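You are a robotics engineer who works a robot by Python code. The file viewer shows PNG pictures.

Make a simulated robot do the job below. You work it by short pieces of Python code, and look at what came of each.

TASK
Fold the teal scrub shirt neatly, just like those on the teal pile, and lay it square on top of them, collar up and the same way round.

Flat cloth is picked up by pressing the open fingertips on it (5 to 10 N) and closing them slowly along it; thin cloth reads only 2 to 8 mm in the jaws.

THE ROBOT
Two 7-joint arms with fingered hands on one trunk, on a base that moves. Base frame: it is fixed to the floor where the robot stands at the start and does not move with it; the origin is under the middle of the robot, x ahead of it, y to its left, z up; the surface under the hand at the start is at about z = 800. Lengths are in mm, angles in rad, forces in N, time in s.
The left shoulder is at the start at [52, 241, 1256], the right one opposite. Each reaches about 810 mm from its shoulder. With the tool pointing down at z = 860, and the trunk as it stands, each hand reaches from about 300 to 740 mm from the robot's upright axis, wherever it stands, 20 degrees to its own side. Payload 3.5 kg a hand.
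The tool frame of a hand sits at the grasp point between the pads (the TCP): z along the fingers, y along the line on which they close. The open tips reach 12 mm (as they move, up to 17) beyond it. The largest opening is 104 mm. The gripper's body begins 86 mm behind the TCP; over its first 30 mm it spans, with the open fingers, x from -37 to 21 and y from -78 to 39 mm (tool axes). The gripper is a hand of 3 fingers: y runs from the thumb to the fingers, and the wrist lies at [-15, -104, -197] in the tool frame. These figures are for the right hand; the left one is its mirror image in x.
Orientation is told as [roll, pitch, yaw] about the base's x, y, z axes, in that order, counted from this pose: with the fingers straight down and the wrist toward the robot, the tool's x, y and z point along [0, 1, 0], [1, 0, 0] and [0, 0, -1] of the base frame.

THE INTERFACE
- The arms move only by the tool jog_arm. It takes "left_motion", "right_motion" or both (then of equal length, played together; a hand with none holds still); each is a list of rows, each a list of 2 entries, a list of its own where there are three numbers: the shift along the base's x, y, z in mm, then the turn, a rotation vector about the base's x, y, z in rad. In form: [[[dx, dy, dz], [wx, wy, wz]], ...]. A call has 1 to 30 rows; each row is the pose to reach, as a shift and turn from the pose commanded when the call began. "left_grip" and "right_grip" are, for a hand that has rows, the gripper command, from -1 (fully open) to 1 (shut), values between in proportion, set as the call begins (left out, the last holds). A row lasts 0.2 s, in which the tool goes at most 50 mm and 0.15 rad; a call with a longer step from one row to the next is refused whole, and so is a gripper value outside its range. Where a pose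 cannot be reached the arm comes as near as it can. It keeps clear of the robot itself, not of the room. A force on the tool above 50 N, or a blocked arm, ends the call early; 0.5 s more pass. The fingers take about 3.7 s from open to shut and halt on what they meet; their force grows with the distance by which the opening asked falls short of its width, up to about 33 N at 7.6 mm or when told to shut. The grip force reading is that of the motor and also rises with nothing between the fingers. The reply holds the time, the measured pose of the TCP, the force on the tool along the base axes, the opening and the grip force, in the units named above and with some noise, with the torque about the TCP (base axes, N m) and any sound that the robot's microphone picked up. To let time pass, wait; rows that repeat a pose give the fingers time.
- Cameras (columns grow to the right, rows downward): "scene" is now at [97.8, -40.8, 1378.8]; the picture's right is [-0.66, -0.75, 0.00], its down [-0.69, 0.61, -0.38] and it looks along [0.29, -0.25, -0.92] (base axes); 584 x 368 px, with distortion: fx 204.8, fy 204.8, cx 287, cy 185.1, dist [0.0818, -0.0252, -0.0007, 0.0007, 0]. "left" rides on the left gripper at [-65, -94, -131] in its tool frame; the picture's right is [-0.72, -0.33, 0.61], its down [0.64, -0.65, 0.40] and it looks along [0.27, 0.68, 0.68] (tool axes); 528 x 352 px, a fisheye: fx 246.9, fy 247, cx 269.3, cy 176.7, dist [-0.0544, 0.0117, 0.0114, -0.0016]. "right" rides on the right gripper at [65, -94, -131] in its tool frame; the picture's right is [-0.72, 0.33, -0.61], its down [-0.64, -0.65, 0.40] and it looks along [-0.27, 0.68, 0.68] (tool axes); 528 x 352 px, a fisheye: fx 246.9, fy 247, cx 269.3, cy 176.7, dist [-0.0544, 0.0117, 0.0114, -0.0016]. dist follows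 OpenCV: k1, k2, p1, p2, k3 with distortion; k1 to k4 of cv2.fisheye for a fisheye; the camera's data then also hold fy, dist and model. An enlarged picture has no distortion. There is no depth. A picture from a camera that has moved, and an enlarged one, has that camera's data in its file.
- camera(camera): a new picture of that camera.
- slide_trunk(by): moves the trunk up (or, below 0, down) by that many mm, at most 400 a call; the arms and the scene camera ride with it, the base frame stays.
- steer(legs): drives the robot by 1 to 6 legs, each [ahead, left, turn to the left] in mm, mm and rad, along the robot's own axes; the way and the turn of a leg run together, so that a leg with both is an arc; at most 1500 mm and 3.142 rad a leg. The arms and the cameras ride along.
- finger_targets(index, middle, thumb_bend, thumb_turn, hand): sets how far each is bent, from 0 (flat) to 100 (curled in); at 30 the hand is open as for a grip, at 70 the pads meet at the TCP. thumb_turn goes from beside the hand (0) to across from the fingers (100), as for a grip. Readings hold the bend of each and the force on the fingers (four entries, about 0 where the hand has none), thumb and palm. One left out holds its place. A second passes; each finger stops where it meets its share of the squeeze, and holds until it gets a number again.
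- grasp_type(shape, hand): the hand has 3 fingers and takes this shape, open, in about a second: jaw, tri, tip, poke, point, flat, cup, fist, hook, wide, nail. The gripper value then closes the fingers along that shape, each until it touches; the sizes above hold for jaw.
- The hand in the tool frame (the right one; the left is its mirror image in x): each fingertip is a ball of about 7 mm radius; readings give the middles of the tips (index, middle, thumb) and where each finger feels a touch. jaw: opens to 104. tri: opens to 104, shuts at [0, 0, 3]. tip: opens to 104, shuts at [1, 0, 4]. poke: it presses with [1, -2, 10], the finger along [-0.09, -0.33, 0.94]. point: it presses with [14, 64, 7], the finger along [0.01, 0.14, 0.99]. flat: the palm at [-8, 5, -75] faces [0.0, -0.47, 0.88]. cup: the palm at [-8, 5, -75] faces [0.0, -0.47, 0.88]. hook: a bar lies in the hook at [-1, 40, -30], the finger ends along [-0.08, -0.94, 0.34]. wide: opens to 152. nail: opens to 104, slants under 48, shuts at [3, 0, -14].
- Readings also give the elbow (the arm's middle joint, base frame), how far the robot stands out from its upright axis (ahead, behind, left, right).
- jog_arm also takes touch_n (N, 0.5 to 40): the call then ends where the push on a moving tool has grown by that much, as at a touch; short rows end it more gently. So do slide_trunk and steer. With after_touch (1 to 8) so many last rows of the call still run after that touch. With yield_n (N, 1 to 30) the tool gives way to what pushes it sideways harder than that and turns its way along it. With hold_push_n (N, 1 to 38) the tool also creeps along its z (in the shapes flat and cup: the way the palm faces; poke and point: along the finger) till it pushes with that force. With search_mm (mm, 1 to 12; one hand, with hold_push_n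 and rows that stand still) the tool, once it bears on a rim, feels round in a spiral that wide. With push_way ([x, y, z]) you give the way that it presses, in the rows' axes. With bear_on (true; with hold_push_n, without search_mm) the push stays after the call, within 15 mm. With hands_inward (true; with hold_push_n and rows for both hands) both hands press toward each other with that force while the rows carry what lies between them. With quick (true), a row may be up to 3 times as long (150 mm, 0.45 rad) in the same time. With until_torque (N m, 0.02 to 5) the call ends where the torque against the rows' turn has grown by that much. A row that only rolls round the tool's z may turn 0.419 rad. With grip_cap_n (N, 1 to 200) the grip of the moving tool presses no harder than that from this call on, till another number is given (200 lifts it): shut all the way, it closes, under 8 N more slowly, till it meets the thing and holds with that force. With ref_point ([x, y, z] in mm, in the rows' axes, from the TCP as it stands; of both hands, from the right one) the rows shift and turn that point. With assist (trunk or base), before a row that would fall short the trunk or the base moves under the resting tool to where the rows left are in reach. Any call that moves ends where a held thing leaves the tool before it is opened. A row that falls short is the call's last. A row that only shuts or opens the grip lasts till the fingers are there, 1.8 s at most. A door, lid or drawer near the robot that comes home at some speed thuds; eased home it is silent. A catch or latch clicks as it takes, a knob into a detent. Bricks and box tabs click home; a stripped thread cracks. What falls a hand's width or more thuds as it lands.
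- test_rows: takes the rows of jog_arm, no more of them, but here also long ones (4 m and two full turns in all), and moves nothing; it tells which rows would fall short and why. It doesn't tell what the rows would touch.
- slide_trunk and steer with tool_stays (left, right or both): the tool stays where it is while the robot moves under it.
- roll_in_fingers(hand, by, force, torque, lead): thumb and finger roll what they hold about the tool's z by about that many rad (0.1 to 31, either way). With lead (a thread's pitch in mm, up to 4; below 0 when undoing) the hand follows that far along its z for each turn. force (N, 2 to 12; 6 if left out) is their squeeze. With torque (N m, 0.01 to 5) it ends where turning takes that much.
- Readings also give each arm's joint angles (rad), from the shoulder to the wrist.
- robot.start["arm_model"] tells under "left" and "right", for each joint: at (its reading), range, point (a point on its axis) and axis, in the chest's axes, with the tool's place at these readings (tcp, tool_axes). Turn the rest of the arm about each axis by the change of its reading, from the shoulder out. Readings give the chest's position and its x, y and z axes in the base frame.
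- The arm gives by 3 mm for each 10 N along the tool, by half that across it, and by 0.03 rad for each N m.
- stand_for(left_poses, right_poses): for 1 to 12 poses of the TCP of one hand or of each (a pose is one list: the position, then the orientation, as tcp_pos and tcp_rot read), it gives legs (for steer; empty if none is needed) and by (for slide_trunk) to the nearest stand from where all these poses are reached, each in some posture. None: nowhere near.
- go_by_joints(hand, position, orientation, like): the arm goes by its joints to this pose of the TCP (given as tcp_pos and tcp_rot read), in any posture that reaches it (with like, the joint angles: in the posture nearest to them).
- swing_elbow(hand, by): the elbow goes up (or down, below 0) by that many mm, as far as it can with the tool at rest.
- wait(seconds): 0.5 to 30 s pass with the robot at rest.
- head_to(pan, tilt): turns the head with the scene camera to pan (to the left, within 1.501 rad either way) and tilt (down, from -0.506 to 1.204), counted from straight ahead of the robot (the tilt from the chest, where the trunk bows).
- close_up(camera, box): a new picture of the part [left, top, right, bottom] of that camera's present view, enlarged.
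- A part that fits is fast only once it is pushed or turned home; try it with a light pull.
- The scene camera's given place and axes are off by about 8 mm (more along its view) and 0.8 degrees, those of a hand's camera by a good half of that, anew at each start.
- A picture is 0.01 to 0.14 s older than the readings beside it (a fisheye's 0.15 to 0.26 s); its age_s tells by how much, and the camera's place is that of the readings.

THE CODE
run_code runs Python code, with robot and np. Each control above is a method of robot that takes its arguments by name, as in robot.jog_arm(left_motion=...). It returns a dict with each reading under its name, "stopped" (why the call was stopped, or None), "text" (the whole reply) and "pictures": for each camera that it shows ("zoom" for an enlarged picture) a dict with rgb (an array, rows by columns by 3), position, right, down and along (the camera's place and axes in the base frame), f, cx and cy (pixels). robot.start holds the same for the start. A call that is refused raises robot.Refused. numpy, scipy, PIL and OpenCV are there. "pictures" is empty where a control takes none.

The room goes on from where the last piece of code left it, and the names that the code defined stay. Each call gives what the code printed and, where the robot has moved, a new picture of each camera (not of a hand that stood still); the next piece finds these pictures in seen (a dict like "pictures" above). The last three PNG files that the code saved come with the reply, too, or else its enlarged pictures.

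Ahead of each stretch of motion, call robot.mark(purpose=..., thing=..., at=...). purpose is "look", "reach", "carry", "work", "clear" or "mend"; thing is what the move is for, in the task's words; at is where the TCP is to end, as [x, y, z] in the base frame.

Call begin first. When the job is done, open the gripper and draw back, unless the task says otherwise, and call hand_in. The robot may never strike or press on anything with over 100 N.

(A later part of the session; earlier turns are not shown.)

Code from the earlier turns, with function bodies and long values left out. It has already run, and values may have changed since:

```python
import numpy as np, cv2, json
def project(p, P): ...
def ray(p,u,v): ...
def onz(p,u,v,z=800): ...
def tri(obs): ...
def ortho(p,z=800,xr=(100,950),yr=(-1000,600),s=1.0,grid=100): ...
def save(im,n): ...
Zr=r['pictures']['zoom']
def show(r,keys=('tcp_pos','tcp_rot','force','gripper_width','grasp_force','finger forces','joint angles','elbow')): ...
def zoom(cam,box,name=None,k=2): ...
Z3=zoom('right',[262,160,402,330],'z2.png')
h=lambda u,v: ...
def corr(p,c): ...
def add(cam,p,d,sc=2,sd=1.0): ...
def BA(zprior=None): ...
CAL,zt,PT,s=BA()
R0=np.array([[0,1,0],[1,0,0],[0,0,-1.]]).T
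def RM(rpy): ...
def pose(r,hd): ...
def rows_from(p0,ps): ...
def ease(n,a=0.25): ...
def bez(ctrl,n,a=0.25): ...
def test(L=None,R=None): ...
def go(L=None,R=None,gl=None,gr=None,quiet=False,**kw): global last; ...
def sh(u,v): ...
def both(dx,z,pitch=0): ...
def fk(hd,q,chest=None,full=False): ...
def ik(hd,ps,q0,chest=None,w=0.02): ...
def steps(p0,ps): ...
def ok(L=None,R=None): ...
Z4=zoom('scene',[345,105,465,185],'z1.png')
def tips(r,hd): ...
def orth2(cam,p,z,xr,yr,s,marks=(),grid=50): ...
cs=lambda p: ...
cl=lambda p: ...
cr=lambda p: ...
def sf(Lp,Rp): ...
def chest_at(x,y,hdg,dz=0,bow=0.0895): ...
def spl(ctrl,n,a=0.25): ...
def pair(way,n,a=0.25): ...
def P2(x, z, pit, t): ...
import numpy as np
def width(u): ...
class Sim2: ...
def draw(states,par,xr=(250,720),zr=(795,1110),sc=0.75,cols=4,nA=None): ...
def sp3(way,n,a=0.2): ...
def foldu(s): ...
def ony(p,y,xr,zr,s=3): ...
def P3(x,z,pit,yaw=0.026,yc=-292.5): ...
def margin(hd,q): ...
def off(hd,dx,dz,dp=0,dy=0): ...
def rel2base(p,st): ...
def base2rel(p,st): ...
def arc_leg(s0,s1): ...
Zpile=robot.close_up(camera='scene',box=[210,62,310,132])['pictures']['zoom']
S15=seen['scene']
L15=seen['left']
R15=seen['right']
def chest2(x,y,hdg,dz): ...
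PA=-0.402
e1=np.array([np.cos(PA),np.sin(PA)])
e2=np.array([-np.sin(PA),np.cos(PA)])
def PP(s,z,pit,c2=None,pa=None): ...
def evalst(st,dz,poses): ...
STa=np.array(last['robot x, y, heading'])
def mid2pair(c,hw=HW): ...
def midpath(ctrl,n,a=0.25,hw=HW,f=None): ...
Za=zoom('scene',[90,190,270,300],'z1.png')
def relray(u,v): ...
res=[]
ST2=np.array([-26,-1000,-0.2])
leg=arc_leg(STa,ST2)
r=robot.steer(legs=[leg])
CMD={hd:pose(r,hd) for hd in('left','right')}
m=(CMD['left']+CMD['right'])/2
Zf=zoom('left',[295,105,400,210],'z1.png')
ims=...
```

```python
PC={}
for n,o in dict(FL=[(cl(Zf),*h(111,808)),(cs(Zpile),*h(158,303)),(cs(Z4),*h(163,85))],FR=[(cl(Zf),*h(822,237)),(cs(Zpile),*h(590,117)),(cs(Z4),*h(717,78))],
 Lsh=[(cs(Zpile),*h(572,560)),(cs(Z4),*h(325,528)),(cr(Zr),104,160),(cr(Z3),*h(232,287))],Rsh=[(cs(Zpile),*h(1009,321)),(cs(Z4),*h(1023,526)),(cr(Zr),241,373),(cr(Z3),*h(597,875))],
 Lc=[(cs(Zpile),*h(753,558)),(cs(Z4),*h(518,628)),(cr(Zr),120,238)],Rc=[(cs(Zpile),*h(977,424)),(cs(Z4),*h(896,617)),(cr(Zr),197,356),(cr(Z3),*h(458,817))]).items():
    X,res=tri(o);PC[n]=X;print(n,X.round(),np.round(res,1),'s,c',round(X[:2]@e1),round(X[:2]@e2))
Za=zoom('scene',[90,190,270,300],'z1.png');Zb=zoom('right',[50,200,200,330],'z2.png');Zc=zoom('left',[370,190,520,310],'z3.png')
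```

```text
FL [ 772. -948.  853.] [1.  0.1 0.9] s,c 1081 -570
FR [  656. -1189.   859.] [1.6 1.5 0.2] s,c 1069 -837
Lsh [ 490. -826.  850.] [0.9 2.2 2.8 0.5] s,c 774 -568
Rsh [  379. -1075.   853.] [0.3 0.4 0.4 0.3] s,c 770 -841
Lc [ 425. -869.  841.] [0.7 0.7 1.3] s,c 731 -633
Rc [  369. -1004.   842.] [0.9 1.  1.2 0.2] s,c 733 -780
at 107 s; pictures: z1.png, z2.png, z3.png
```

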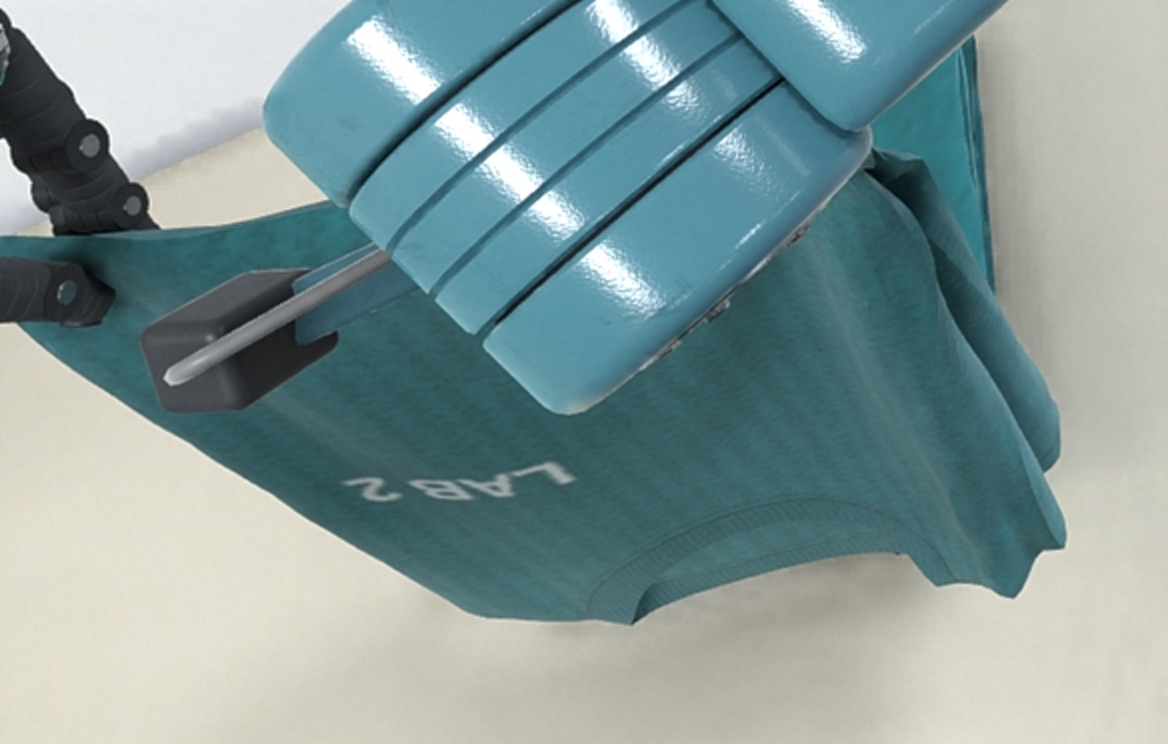

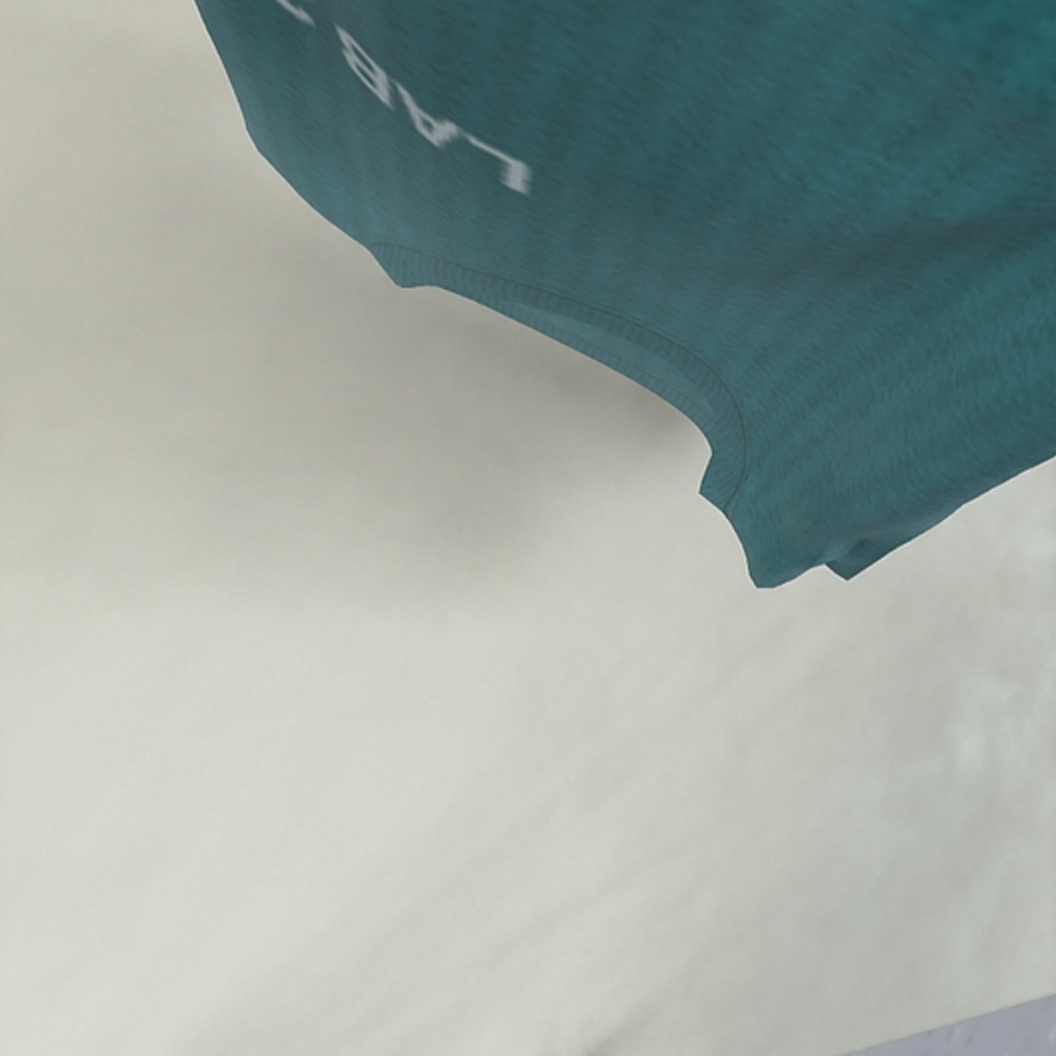

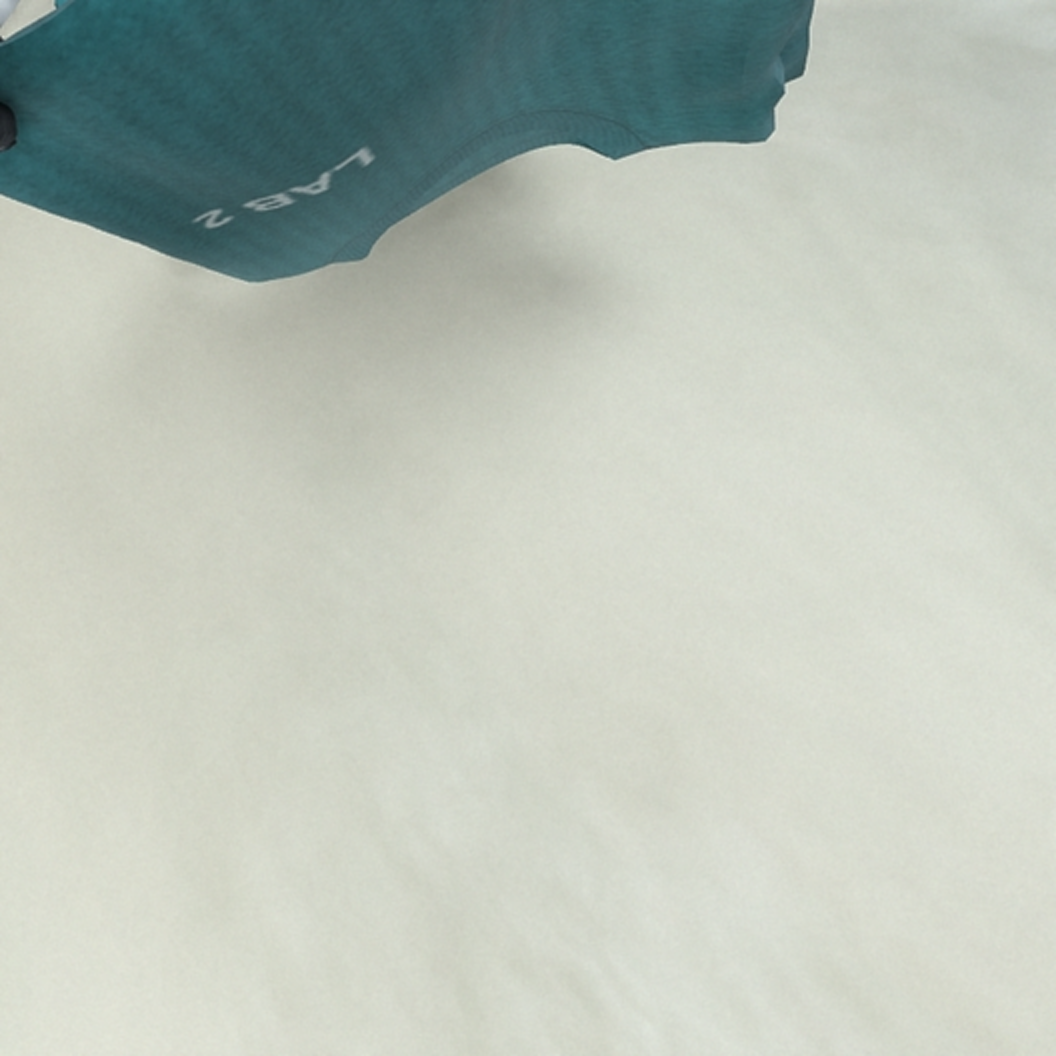

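```python
def MP(s,z,pit=-0.1,c=-702,pa=PA): return np.r_[s*e1+c*e2,z,0,pit,pa]
def curmid():
    c=(CMD['left']+CMD['right'])/2;d=CMD['left'][:2]-CMD['right'][:2];c[3]=0;c[5]=np.arctan2(d[1],d[0])-np.pi/2;return c
c0=curmid();print(c0)
L,R=midpath([c0,MP(735,1216,c=-712),MP(745,1196,c=-703),MP(764,1166),MP(802,1132),MP(860,1082),MP(900,1044)],22,0.22)
print(steps(CMD['left'],L));M=(L+R)/2;print(np.c_[M[:,:2]@e1,M[:,:2]@e2,M[:,2]].round().T)
robot.mark(purpose='carry',thing='folded teal scrub shirt, lay it on the teal pile, collar toward me',at=[741,-962,872])
if ok(L,R): r=go(L,R)
print(robot.stand_for(left_poses=[mid2pair(MP(1059,872))[0].tolist()],right_poses=[mid2pair(MP(1059,872))[1].tolist()])['text'])
```

```text
[ 3.84850000e+02 -9.58800000e+02  1.22285000e+03  0.00000000e+00
 -9.90000000e-02 -4.11164606e-01]
(14.3, 0.004)
[[ 730.  732.  734.  739.  745.  752.  760.  769.  779.  790.  801.  812.
   823.  834.  845.  856.  866.  877.  886.  893.  897.  900.]
 [-728. -722. -714. -706. -703. -702. -702. -702. -702. -702. -702. -702.
  -702. -702. -702. -702. -702. -702. -702. -702. -702. -702.]
 [1222. 1221. 1217. 1208. 1196. 1183. 1171. 1161. 1151. 1142. 1132. 1123.
  1114. 1105. 1095. 1086. 1076. 1066. 1058. 1051. 1047. 1044.]]
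TEST ['every row is in reach']
t 111.4 stopped None robot [-25.0, -998.3, -0.203] trunk [-553.0, 201.0] chest [-20.4, -996.7, 1459.4]
  left tcp_pos=[594.9, -901.8, 1043.8] | tcp_rot=[0.005, -0.099, -0.403] | force=[-0.6, -0.4, 0.0] | gripper_width=0.0 | grasp_force=32.9 | finger forces=[0.0, 0.0, 0.0, 0.0, 0.0, 0.0] | joint angles=[0.689, 0.487, -0.78, 1.269, 0.522, -0.84, 0.372] | elbow=[257.0, -683.0, 1257.0]
  right tcp_pos=[512.1, -1096.3, 1044.5] | tcp_rot=[0.0, -0.099, -0.403] | force=[0.5, 0.4, 1.2] | gripper_width=0.0 | grasp_force=33.2 | finger forces=[0.0, 0.0, 0.0, 0.0, 0.0, 0.0] | joint angles=[1.229, -0.023, -1.869, 1.08, 0.557, -1.159, 1.742] | elbow=[231.0, -1259.0, 1347.0]
  > left joints allow a turn about the tool's z of: [1.047, -1.745]
  > right joints allow a turn about the tool's z of: [0.524, -1.047]
legs: []
by: -500.0
at 112 s; pictures: scene, right, left
```

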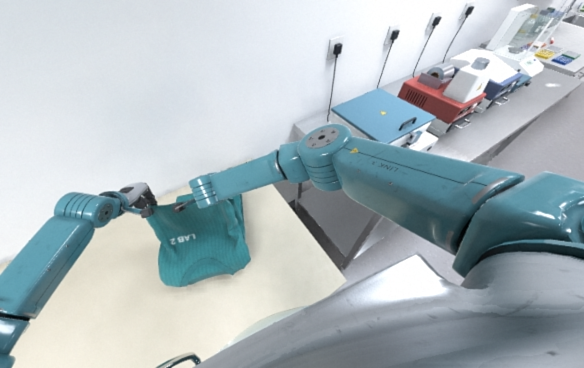

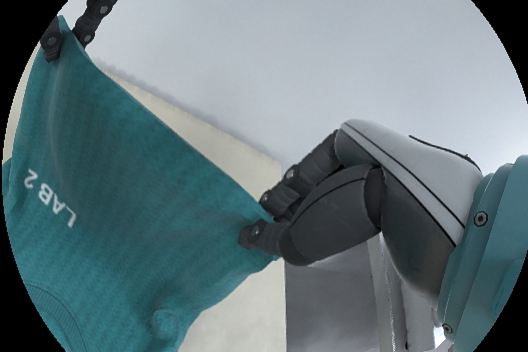

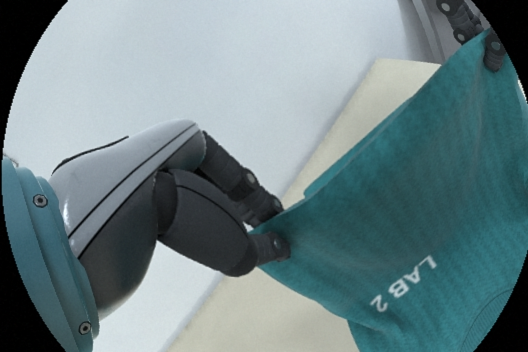

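```python
S18=seen['scene'];L18=seen['left'];R18=seen['right']
Za=zoom('scene',[130,180,280,300],'z1.png');Zb=zoom('right',[20,230,260,352],'z2.png');Zc=zoom('left',[320,240,520,352],'z3.png')
```

```text
at 112 s; pictures: z1.png, z2.png, z3.png
```

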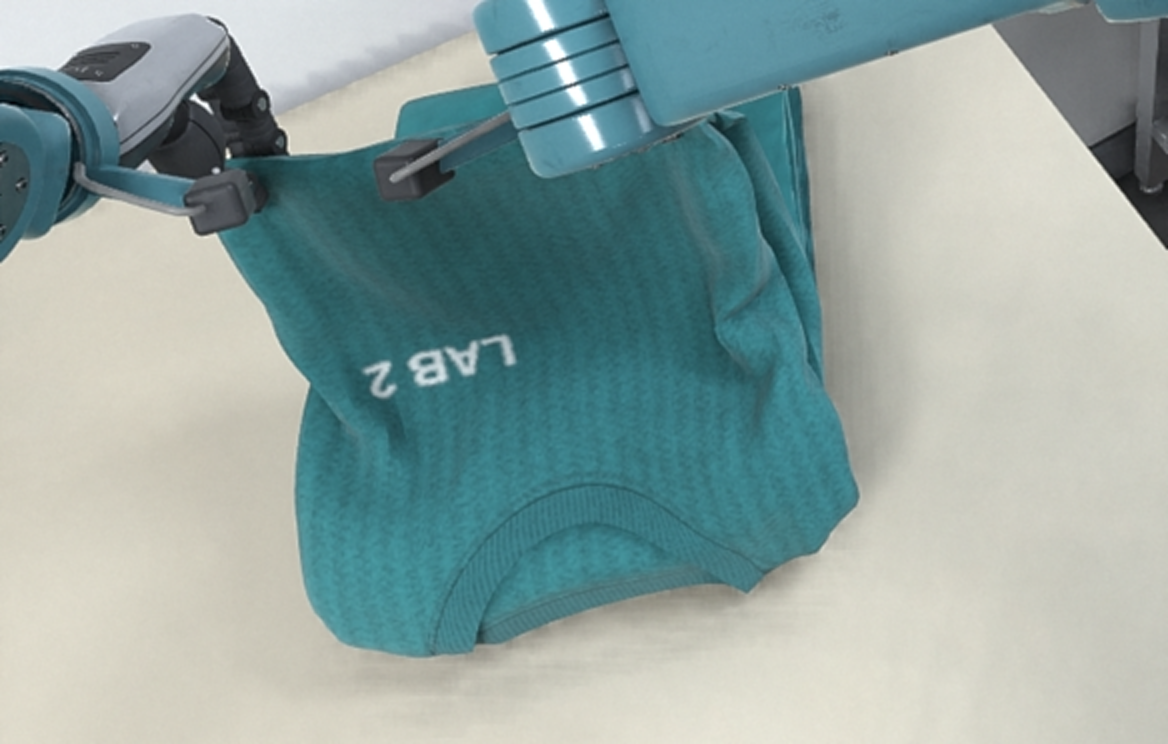

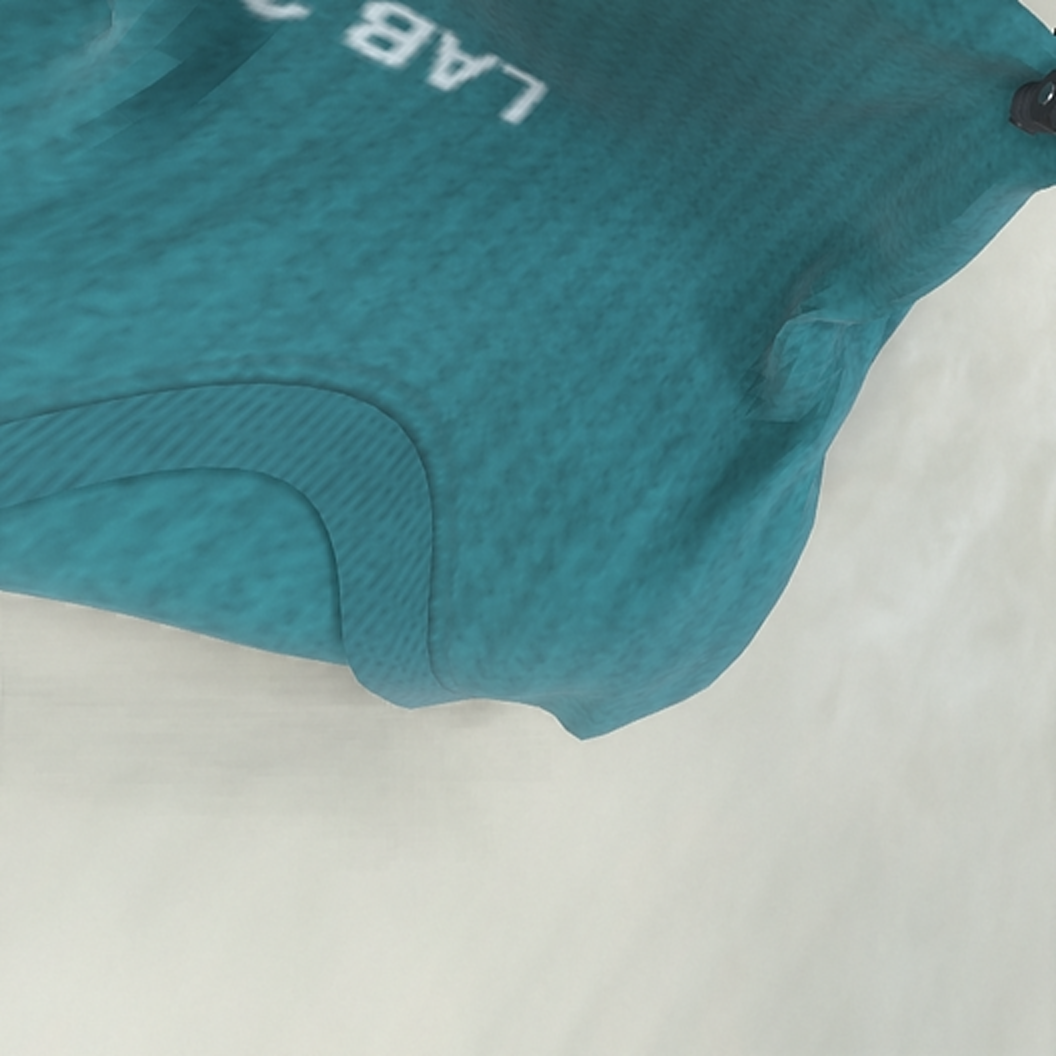

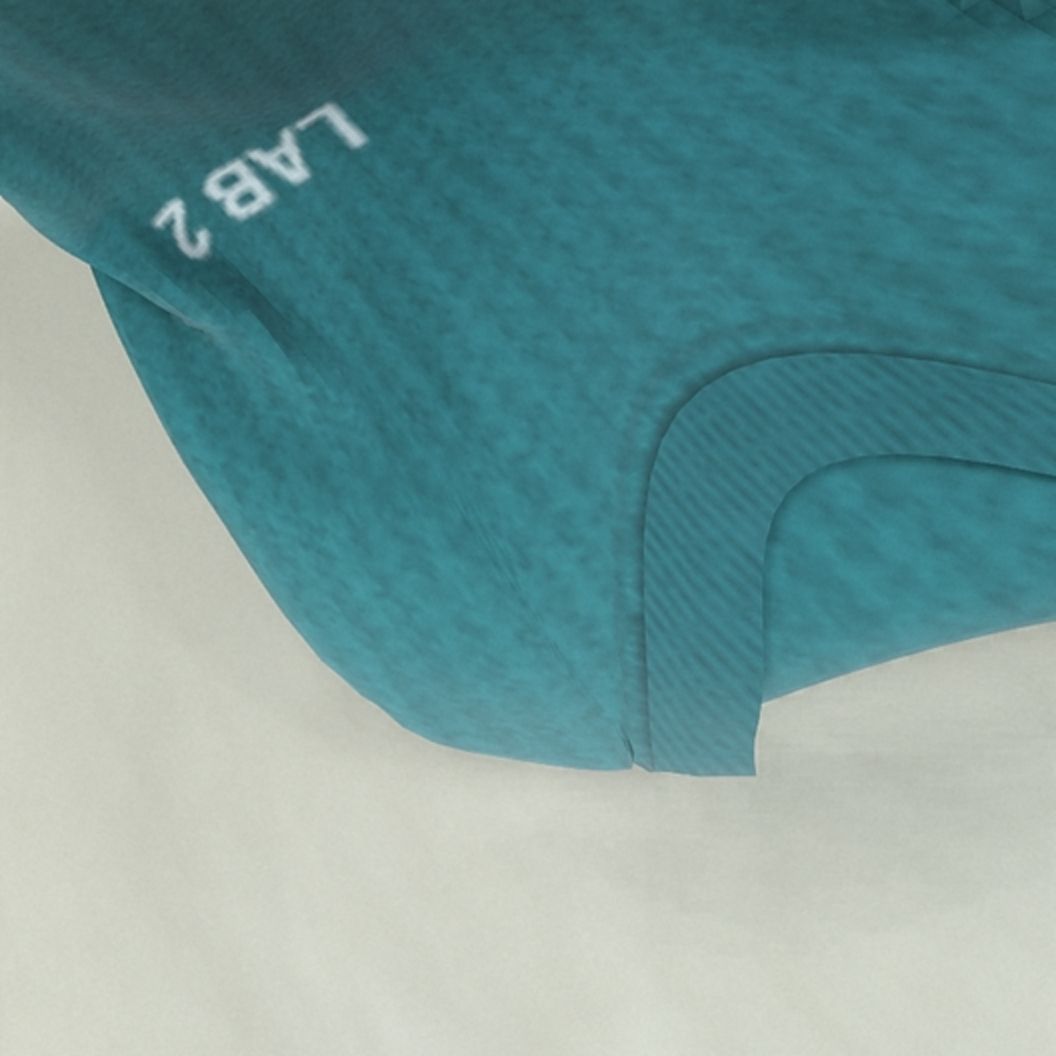

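```python
for n,a,b,c in(('Ltop',(512,364),(515,120),(364,140)),('Lbot',(507,338),(543,89),(333,105))):
    X,res=tri([(cs(Za),*h(*a)),(cr(Zb),*h(*b)),(cl(Zc),*h(*c))]);print(n,round(X[:2]@e1),round(X[:2]@e2),X[2].round(),np.round(res,1))
r=robot.slide_trunk(by=-400,tool_stays='both');show(r);last=r;CMD={hd:pose(r,hd) for hd in('left','right')};print(r['chest axes'])
```

```text
Ltop 843 -675 890.0 [1.9 4.  2.9]
Lbot 854 -675 902.0 [1.5 3.4 2.7]
t 119.7 stopped the arm was blocked (the scanner: something stands in the trunk's way); the commanded pose is now the measured one robot [-25.0, -998.3, -0.203] trunk [-193.0, 561.0] chest [55.5, -1012.3, 1100.2]
  left tcp_pos=[594.7, -901.9, 1044.7] | tcp_rot=[0.005, -0.1, -0.402] | force=[-0.3, -0.7, -0.6] | gripper_width=0.0 | grasp_force=32.7 | finger forces=[0.0, 0.0, 0.1, 0.1, 0.1, 0.0] | joint angles=[1.426, 0.609, -0.541, 1.864, 0.892, -1.82, 0.525] | elbow=[397.0, -673.0, 1025.0]
  right tcp_pos=[512.0, -1095.8, 1044.9] | tcp_rot=[0.004, -0.099, -0.407] | force=[0.6, 0.7, 0.7] | gripper_width=0.0 | grasp_force=32.8 | finger forces=[0.1, 0.0, 0.1, 0.1, 0.1, 0.1] | joint angles=[2.021, 0.131, -1.37, 1.662, 1.049, -1.859, 1.587] | elbow=[312.0, -1322.0, 1167.0]
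  > stops so far: 1
  > stopped: the arm was blocked (the scanner: something stands in the trunk's way); the commanded pose is now the measured one
[[0.954, -0.1954, -0.2275], [0.2007, 0.9797, 0.0], [0.2228, -0.0457, 0.9738]]
at 120 s; pictures: scene
```

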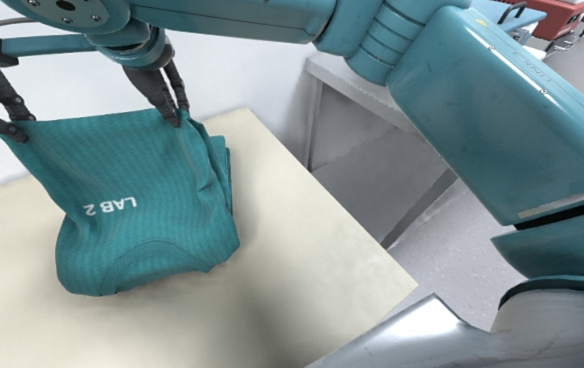

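```python
S19=seen['scene']
Za=zoom('scene',[40,190,260,320],'z1.png');Zb=zoom('scene',[160,100,270,290],'z2.png')
for pit in(-0.1,0.1,0.25,0.35):
    Lx,Rx=midpath([curmid(),MP(960,985,pit/2),MP(1059,875,pit)],6);print(pit,ok(Lx,Rx))
```

```text
TEST ['every row is in reach']
-0.1 True
TEST ['every row is in reach']
0.1 True
TEST ['left hand would fall short: row 6 (row 6: the arm is stretched; short by 15.0 mm and 0.0 rad; the last pose is in reach with the trunk moved by -50.0 mm; with assist the robot looks for a place from which the rows are in reach)', 'right hand would fall short: row 6 (row 6: the arm is stretched; short by 5.0 mm and 0.0 rad; the last pose is in reach with the trunk moved by -50.0 mm; with assist the robot looks for a place from which the rows are in reach)']
0.25 False
TEST ['left hand would fall short: row 5, 6 (row 5: the arm is stretched; short by 17.0 mm and 0.017 rad; the last pose is in reach with the trunk moved by -100.0 mm; with assist the robot looks for a place from which the rows are in reach)', 'right hand would fall short: row 5, 6 (row 5: the arm is stretched; short by 6.0 mm and 0.0 rad; the last pose is in reach with the trunk moved by -100.0 mm; with assist the robot looks for a place from which the rows are in reach)']
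0.35 False
at 121 s; pictures: scene, z1.png, z2.png
```

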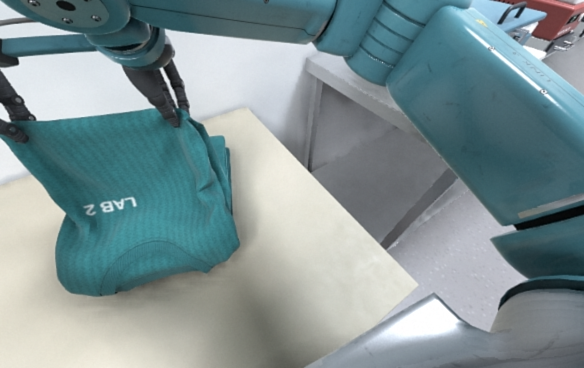

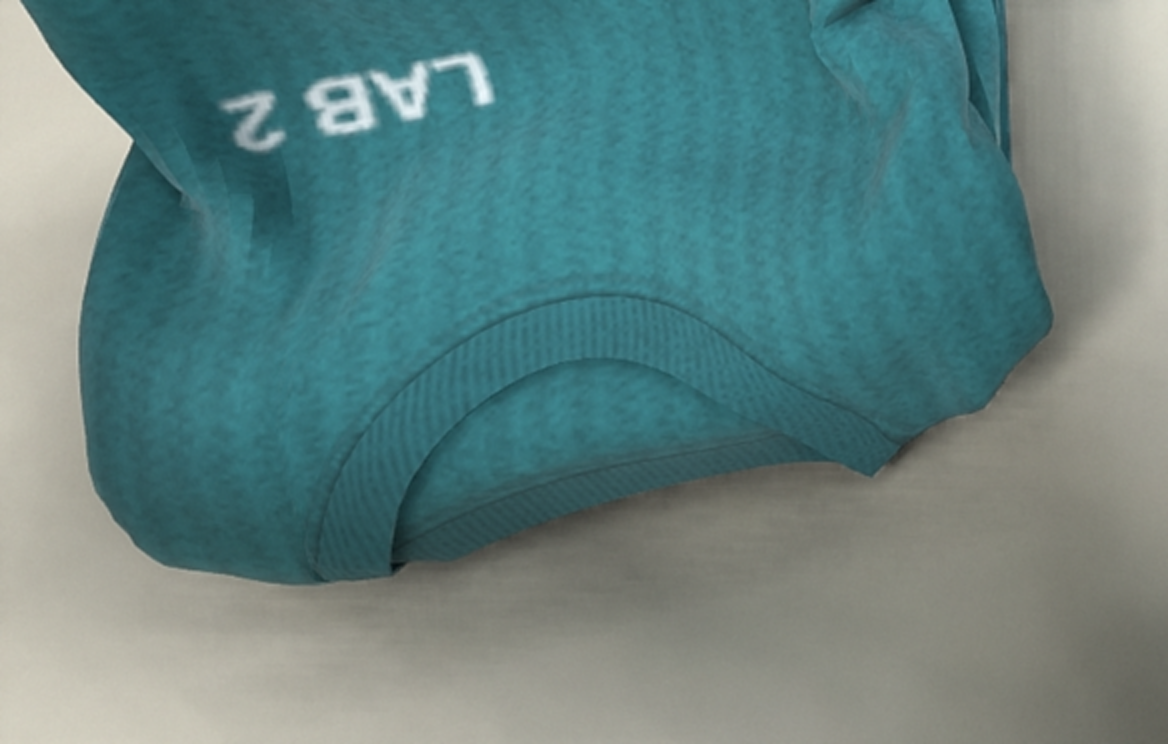

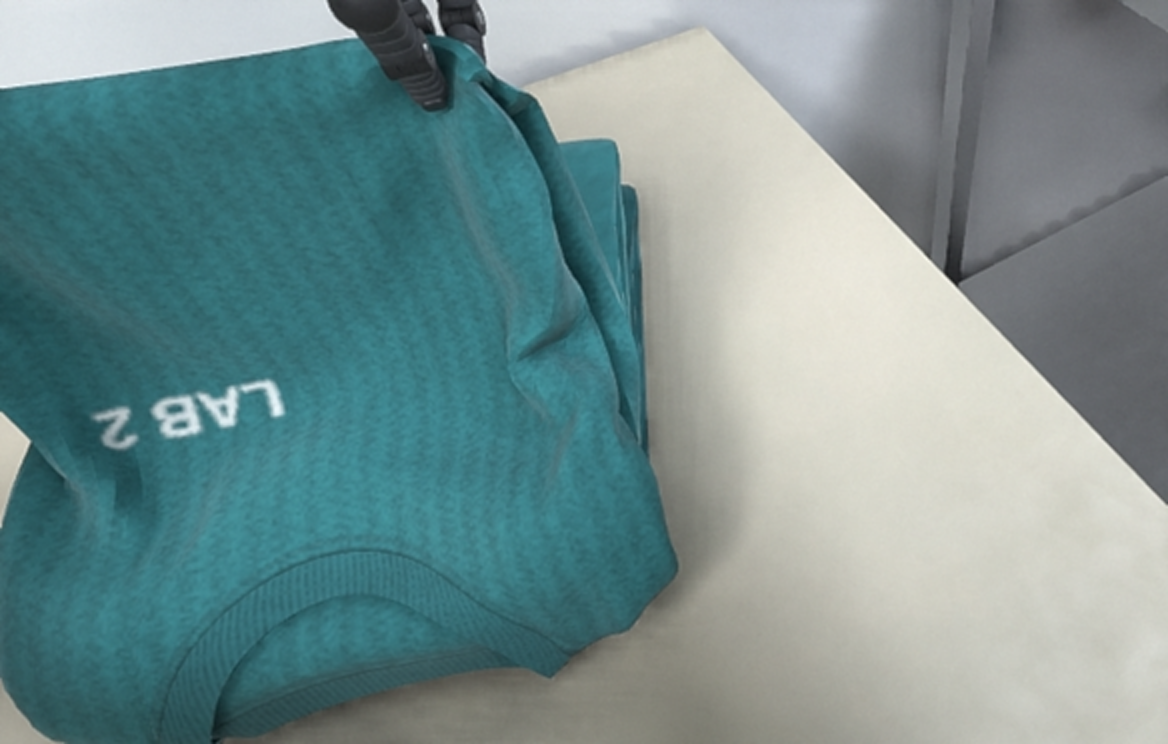

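```python
L,R=midpath([curmid(),MP(950,1004,-0.05),MP(1000,953,0.0),MP(1037,908,0.06),MP(1057,883,0.1)],18,0.25)
print(steps(CMD['left'],L))
if ok(L,R):
    r=go(L,R)
    Za=zoom('scene',[50,110,270,310],'z1.png')
```

```text
(15.5, 0.017)
TEST ['every row is in reach']
t 124.8 stopped None robot [-25.0, -998.3, -0.203] trunk [-193.0, 561.0] chest [55.4, -1012.3, 1099.5]
  left tcp_pos=[738.9, -962.3, 883.7] | tcp_rot=[-0.004, 0.096, -0.398] | force=[-0.8, 0.2, 1.8] | gripper_width=0.0 | grasp_force=32.6 | finger forces=[0.1, 0.0, 0.1, 0.0, 0.1, 0.0] | joint angles=[1.538, 0.222, -0.785, 0.757, 0.775, -1.285, 0.136] | elbow=[420.0, -794.0, 1037.0]
  right tcp_pos=[656.4, -1157.4, 883.8] | tcp_rot=[0.0, 0.096, -0.4] | force=[-1.0, 2.0, 3.4] | gripper_width=0.0 | grasp_force=33.2 | finger forces=[0.0, 0.0, 0.0, 0.1, 0.0, 0.0] | joint angles=[1.772, -0.03, -1.52, 0.789, 1.035, -1.306, 1.077] | elbow=[329.0, -1275.0, 1087.0]
  > left joints allow a turn about the tool's z of: [0.349, -0.873]
  > right joints allow a turn about the tool's z of: [0.349, -1.047]
  > stops so far: 1
at 125 s; pictures: scene, right, left, z1.png
```

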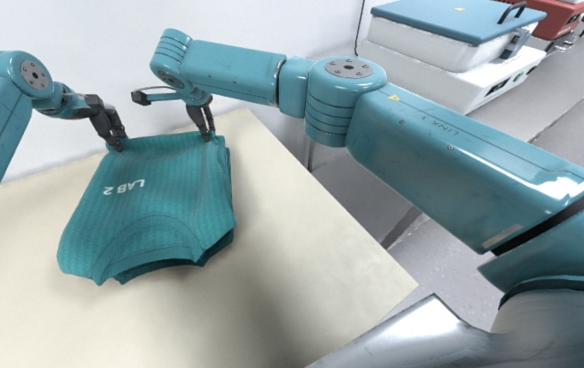

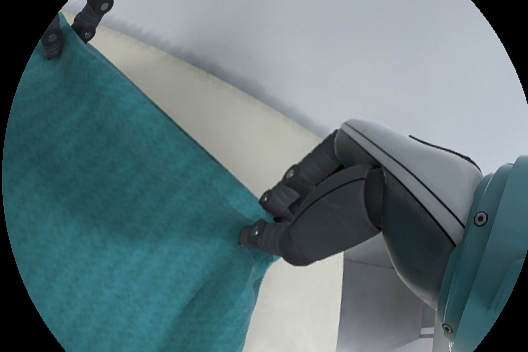

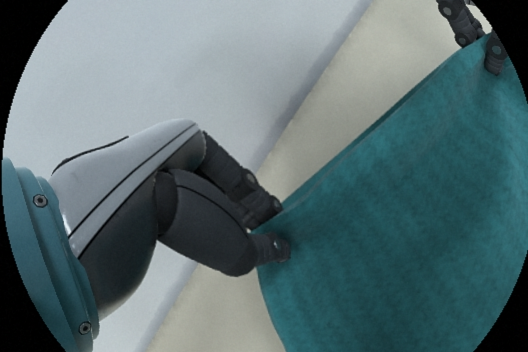

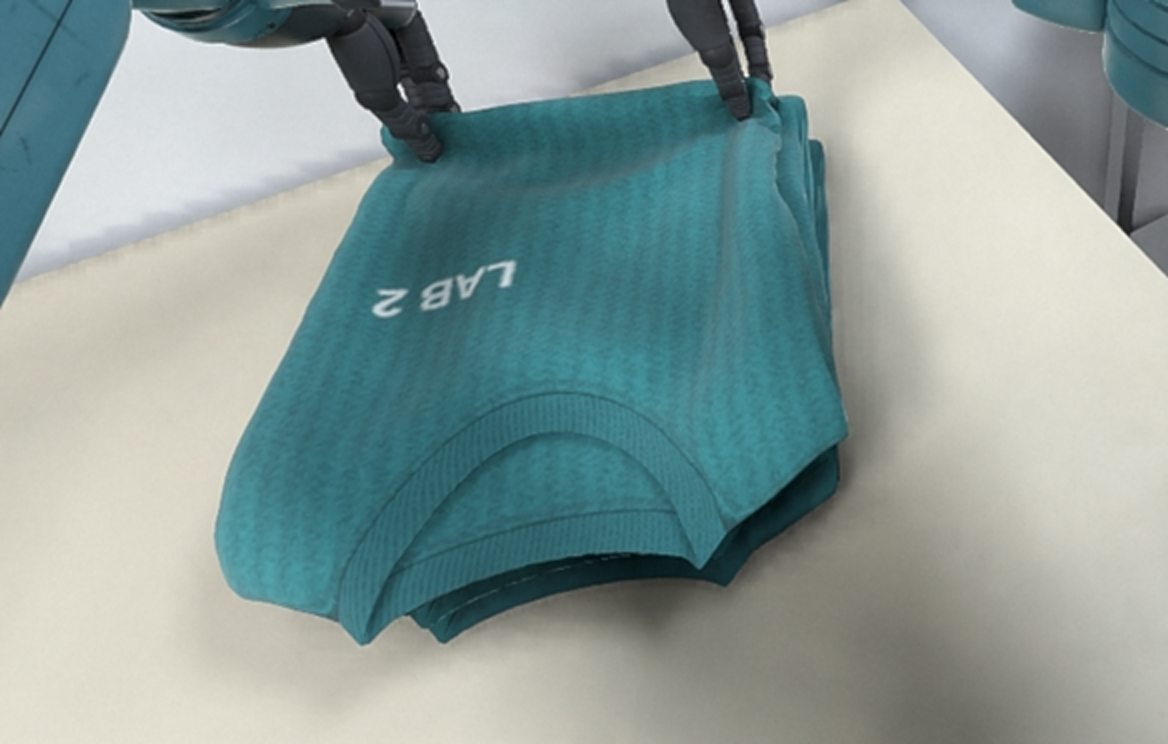

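```python
S20=seen['scene'];L20=seen['left'];R20=seen['right']
def overlay(p,cam,k=2,dz=(0,20)):
    im=cv2.resize(p['rgb'],None,fx=k,fy=k,interpolation=cv2.INTER_CUBIC)
    for d,col in zip(dz,((255,255,0),(255,60,60))):
        Q=np.array([PC[n] for n in('FL','FR','Rsh','Rc','Lc','Lsh','FL')])+[0,0,d]
        Q=np.vstack([np.linspace(Q[i],Q[i+1],12) for i in range(6)])
        uv=(project(corr(p,CAL[cam]),Q)+0.5)*k-0.5
        for a,b in zip(uv[:-1],uv[1:]):
            if min(a.min(),b.min())>-5000: cv2.line(im,tuple(a.round().astype(int).tolist()),tuple(b.round().astype(int).tolist()),col,1,cv2.LINE_AA)
    return im
save(overlay(Za,'scene'),'o1.png')
Zb=zoom('right',[10,180,260,352]);Zc=zoom('left',[270,180,520,352])
save(overlay(Zb,'right'),'o2.png');save(overlay(Zc,'left'),'o3.png')
```

```text
at 125 s; pictures: o1.png, o2.png, o3.png
```

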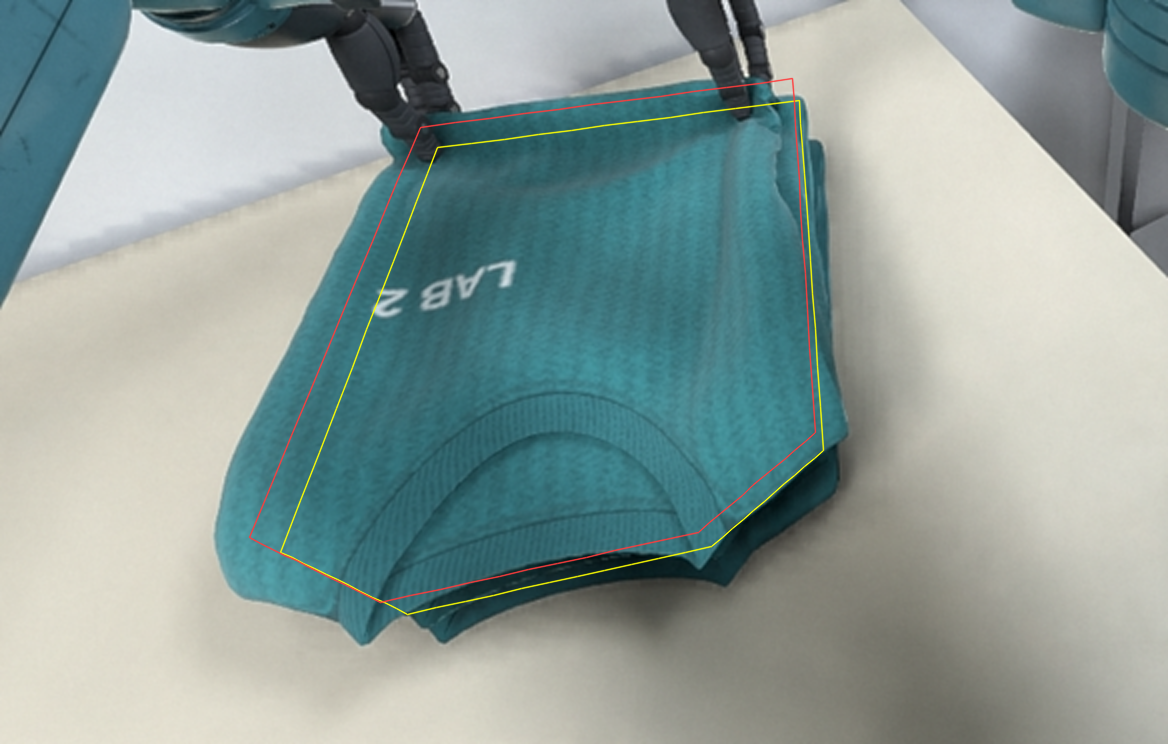

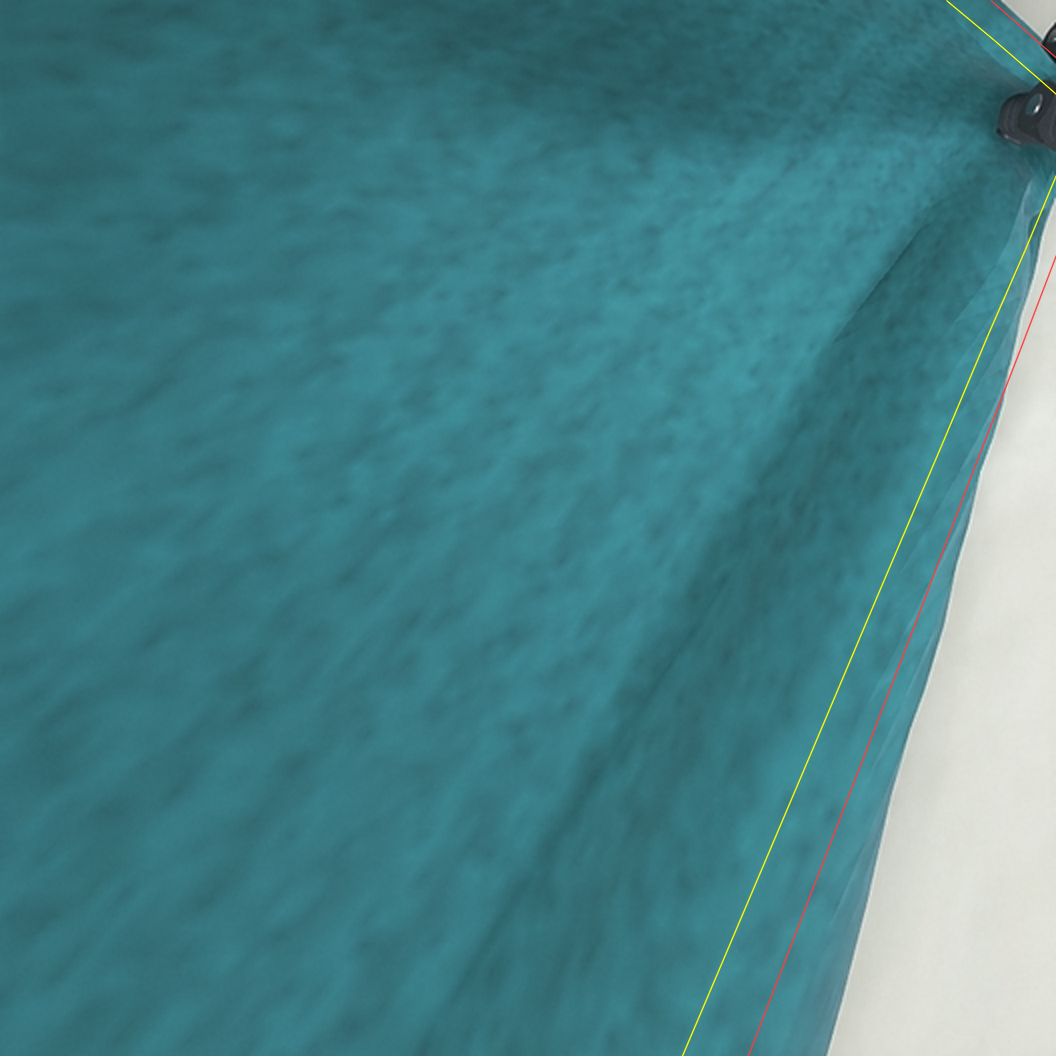

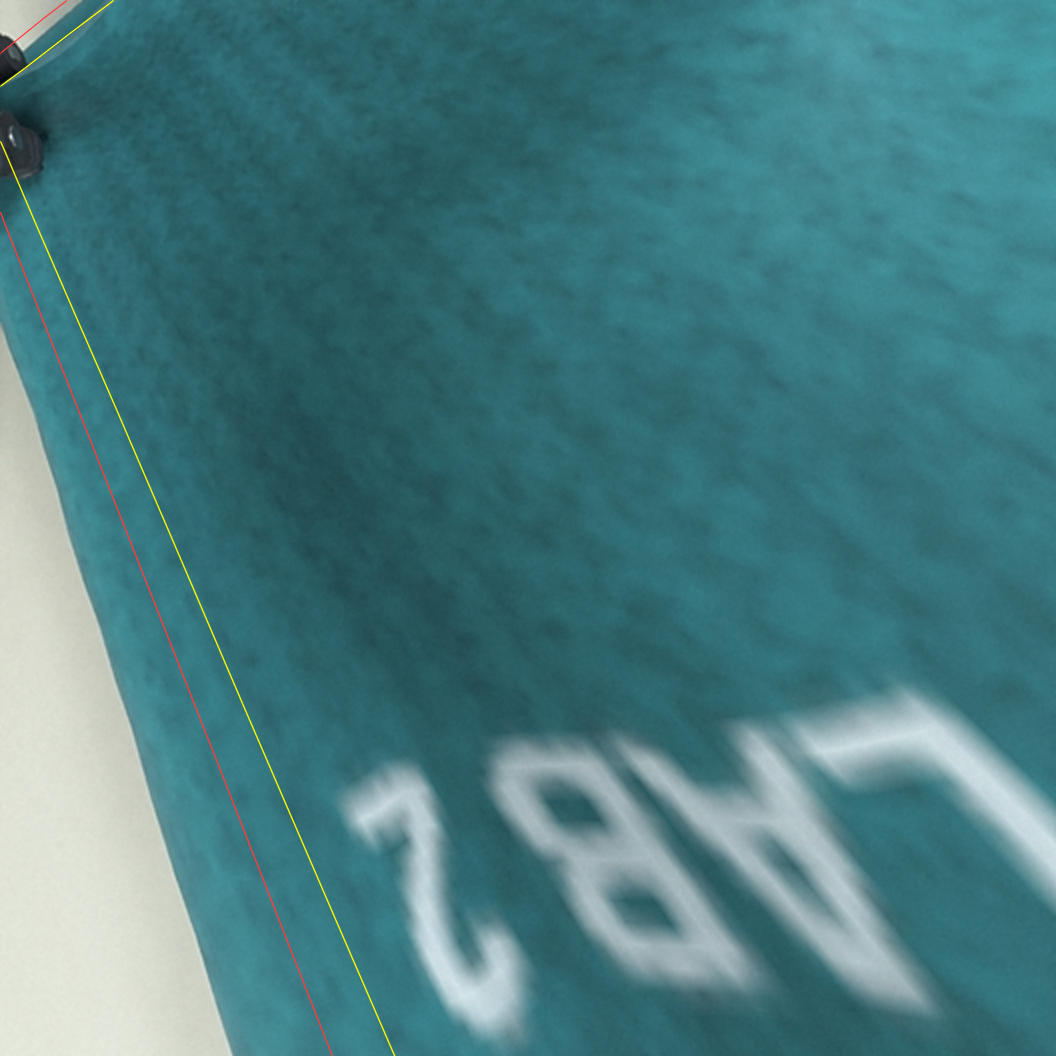

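```python
def sc(X): return (round(X[:2]@e1),round(X[:2]@e2),round(X[2]))
X,res=tri([(cs(Za),*h(513,263)),(cl(Zc),*h(912,705))]);print('Lbot',sc(X),np.round(res,1))
X,res=tri([(cs(Za),*h(378,291)),(cl(Zc),*h(350,800))]);print('2 foot',sc(X),np.round(res,1))
for n,uv in dict(Lc=(364,644),Rc=(700,569),Lsh=(238,595),Lside=(215,535),Rsh=(848,434),band=(560,392),Lmid=(300,325),Rmid=(812,300),FLc=(384,135),FRc=(778,95)).items():
    print(n,[sc(onz(cs(Za),*h(*uv),z)) for z in(845,860,875,890)])
print('pile bottom tips',sc(onz(cs(Za),*h(444,643),802)),sc(onz(cs(Za),*h(726,586),802)),sc(PT['bLc']))
def ortho_sc(p,cam,z,s=2.0,sr=(680,1130),cr_=(-900,-510)):
    ss=np.arange(sr[1],sr[0],-1/s);cc=np.arange(cr_[1],cr_[0],-1/s);Cg,Sg=np.meshgrid(cc,ss)
    P=np.concatenate([Sg[...,None]*e1+Cg[...,None]*e2,np.full(Sg.shape+(1,),z)],-1)
    uv=project(corr(p,CAL[cam]),P).astype(np.float32);im=np.ascontiguousarray(cv2.remap(p['rgb'],uv[...,0],uv[...,1],cv2.INTER_CUBIC))
    Q=np.array([[(cr_[1]-PC[n][:2]@e2)*s,(sr[1]-PC[n][:2]@e1)*s] for n in('FL','FR','Rsh','Rc','Lc','Lsh')]).round().astype(np.int32)
    cv2.polylines(im,[Q],True,(255,255,0),1,cv2.LINE_AA);return im
save(np.hstack([ortho_sc(Za,'scene',870,1.7),ortho_sc(Z4,'scene',851,1.7)]),'o1.png')
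```

```text
Lbot (914, -672, 887) [0.6 0.6]
2 foot (913, -597, 883) [0.8 0.8]
Lc [(719, -620, 845), (713, -631, 860), (707, -643, 875), (701, -654, 890)]
Rc [(721, -776, 845), (715, -781, 860), (708, -787, 875), (702, -792, 890)]
Lsh [(757, -551, 845), (750, -565, 860), (742, -579, 875), (735, -593, 890)]
Lside [(794, -527, 845), (785, -542, 860), (776, -557, 875), (767, -571, 890)]
Rsh [(781, -854, 845), (772, -856, 860), (764, -859, 875), (755, -861, 890)]
band [(845, -690, 845), (834, -698, 860), (823, -707, 875), (812, -716, 890)]
Lmid [(932, -522, 845), (918, -537, 860), (904, -552, 875), (890, -567, 890)]
Rmid [(881, -837, 845), (869, -840, 860), (857, -843, 875), (845, -846, 890)]
FLc [(1116, -520, 845), (1095, -535, 860), (1073, -550, 875), (1052, -565, 890)]
FRc [(1098, -818, 845), (1077, -822, 860), (1057, -826, 875), (1036, -829, 890)]
pile bottom tips (728, -629, 802) (726, -775, 802) (729, -628, 802)
at 125 s; pictures: o1.png
```

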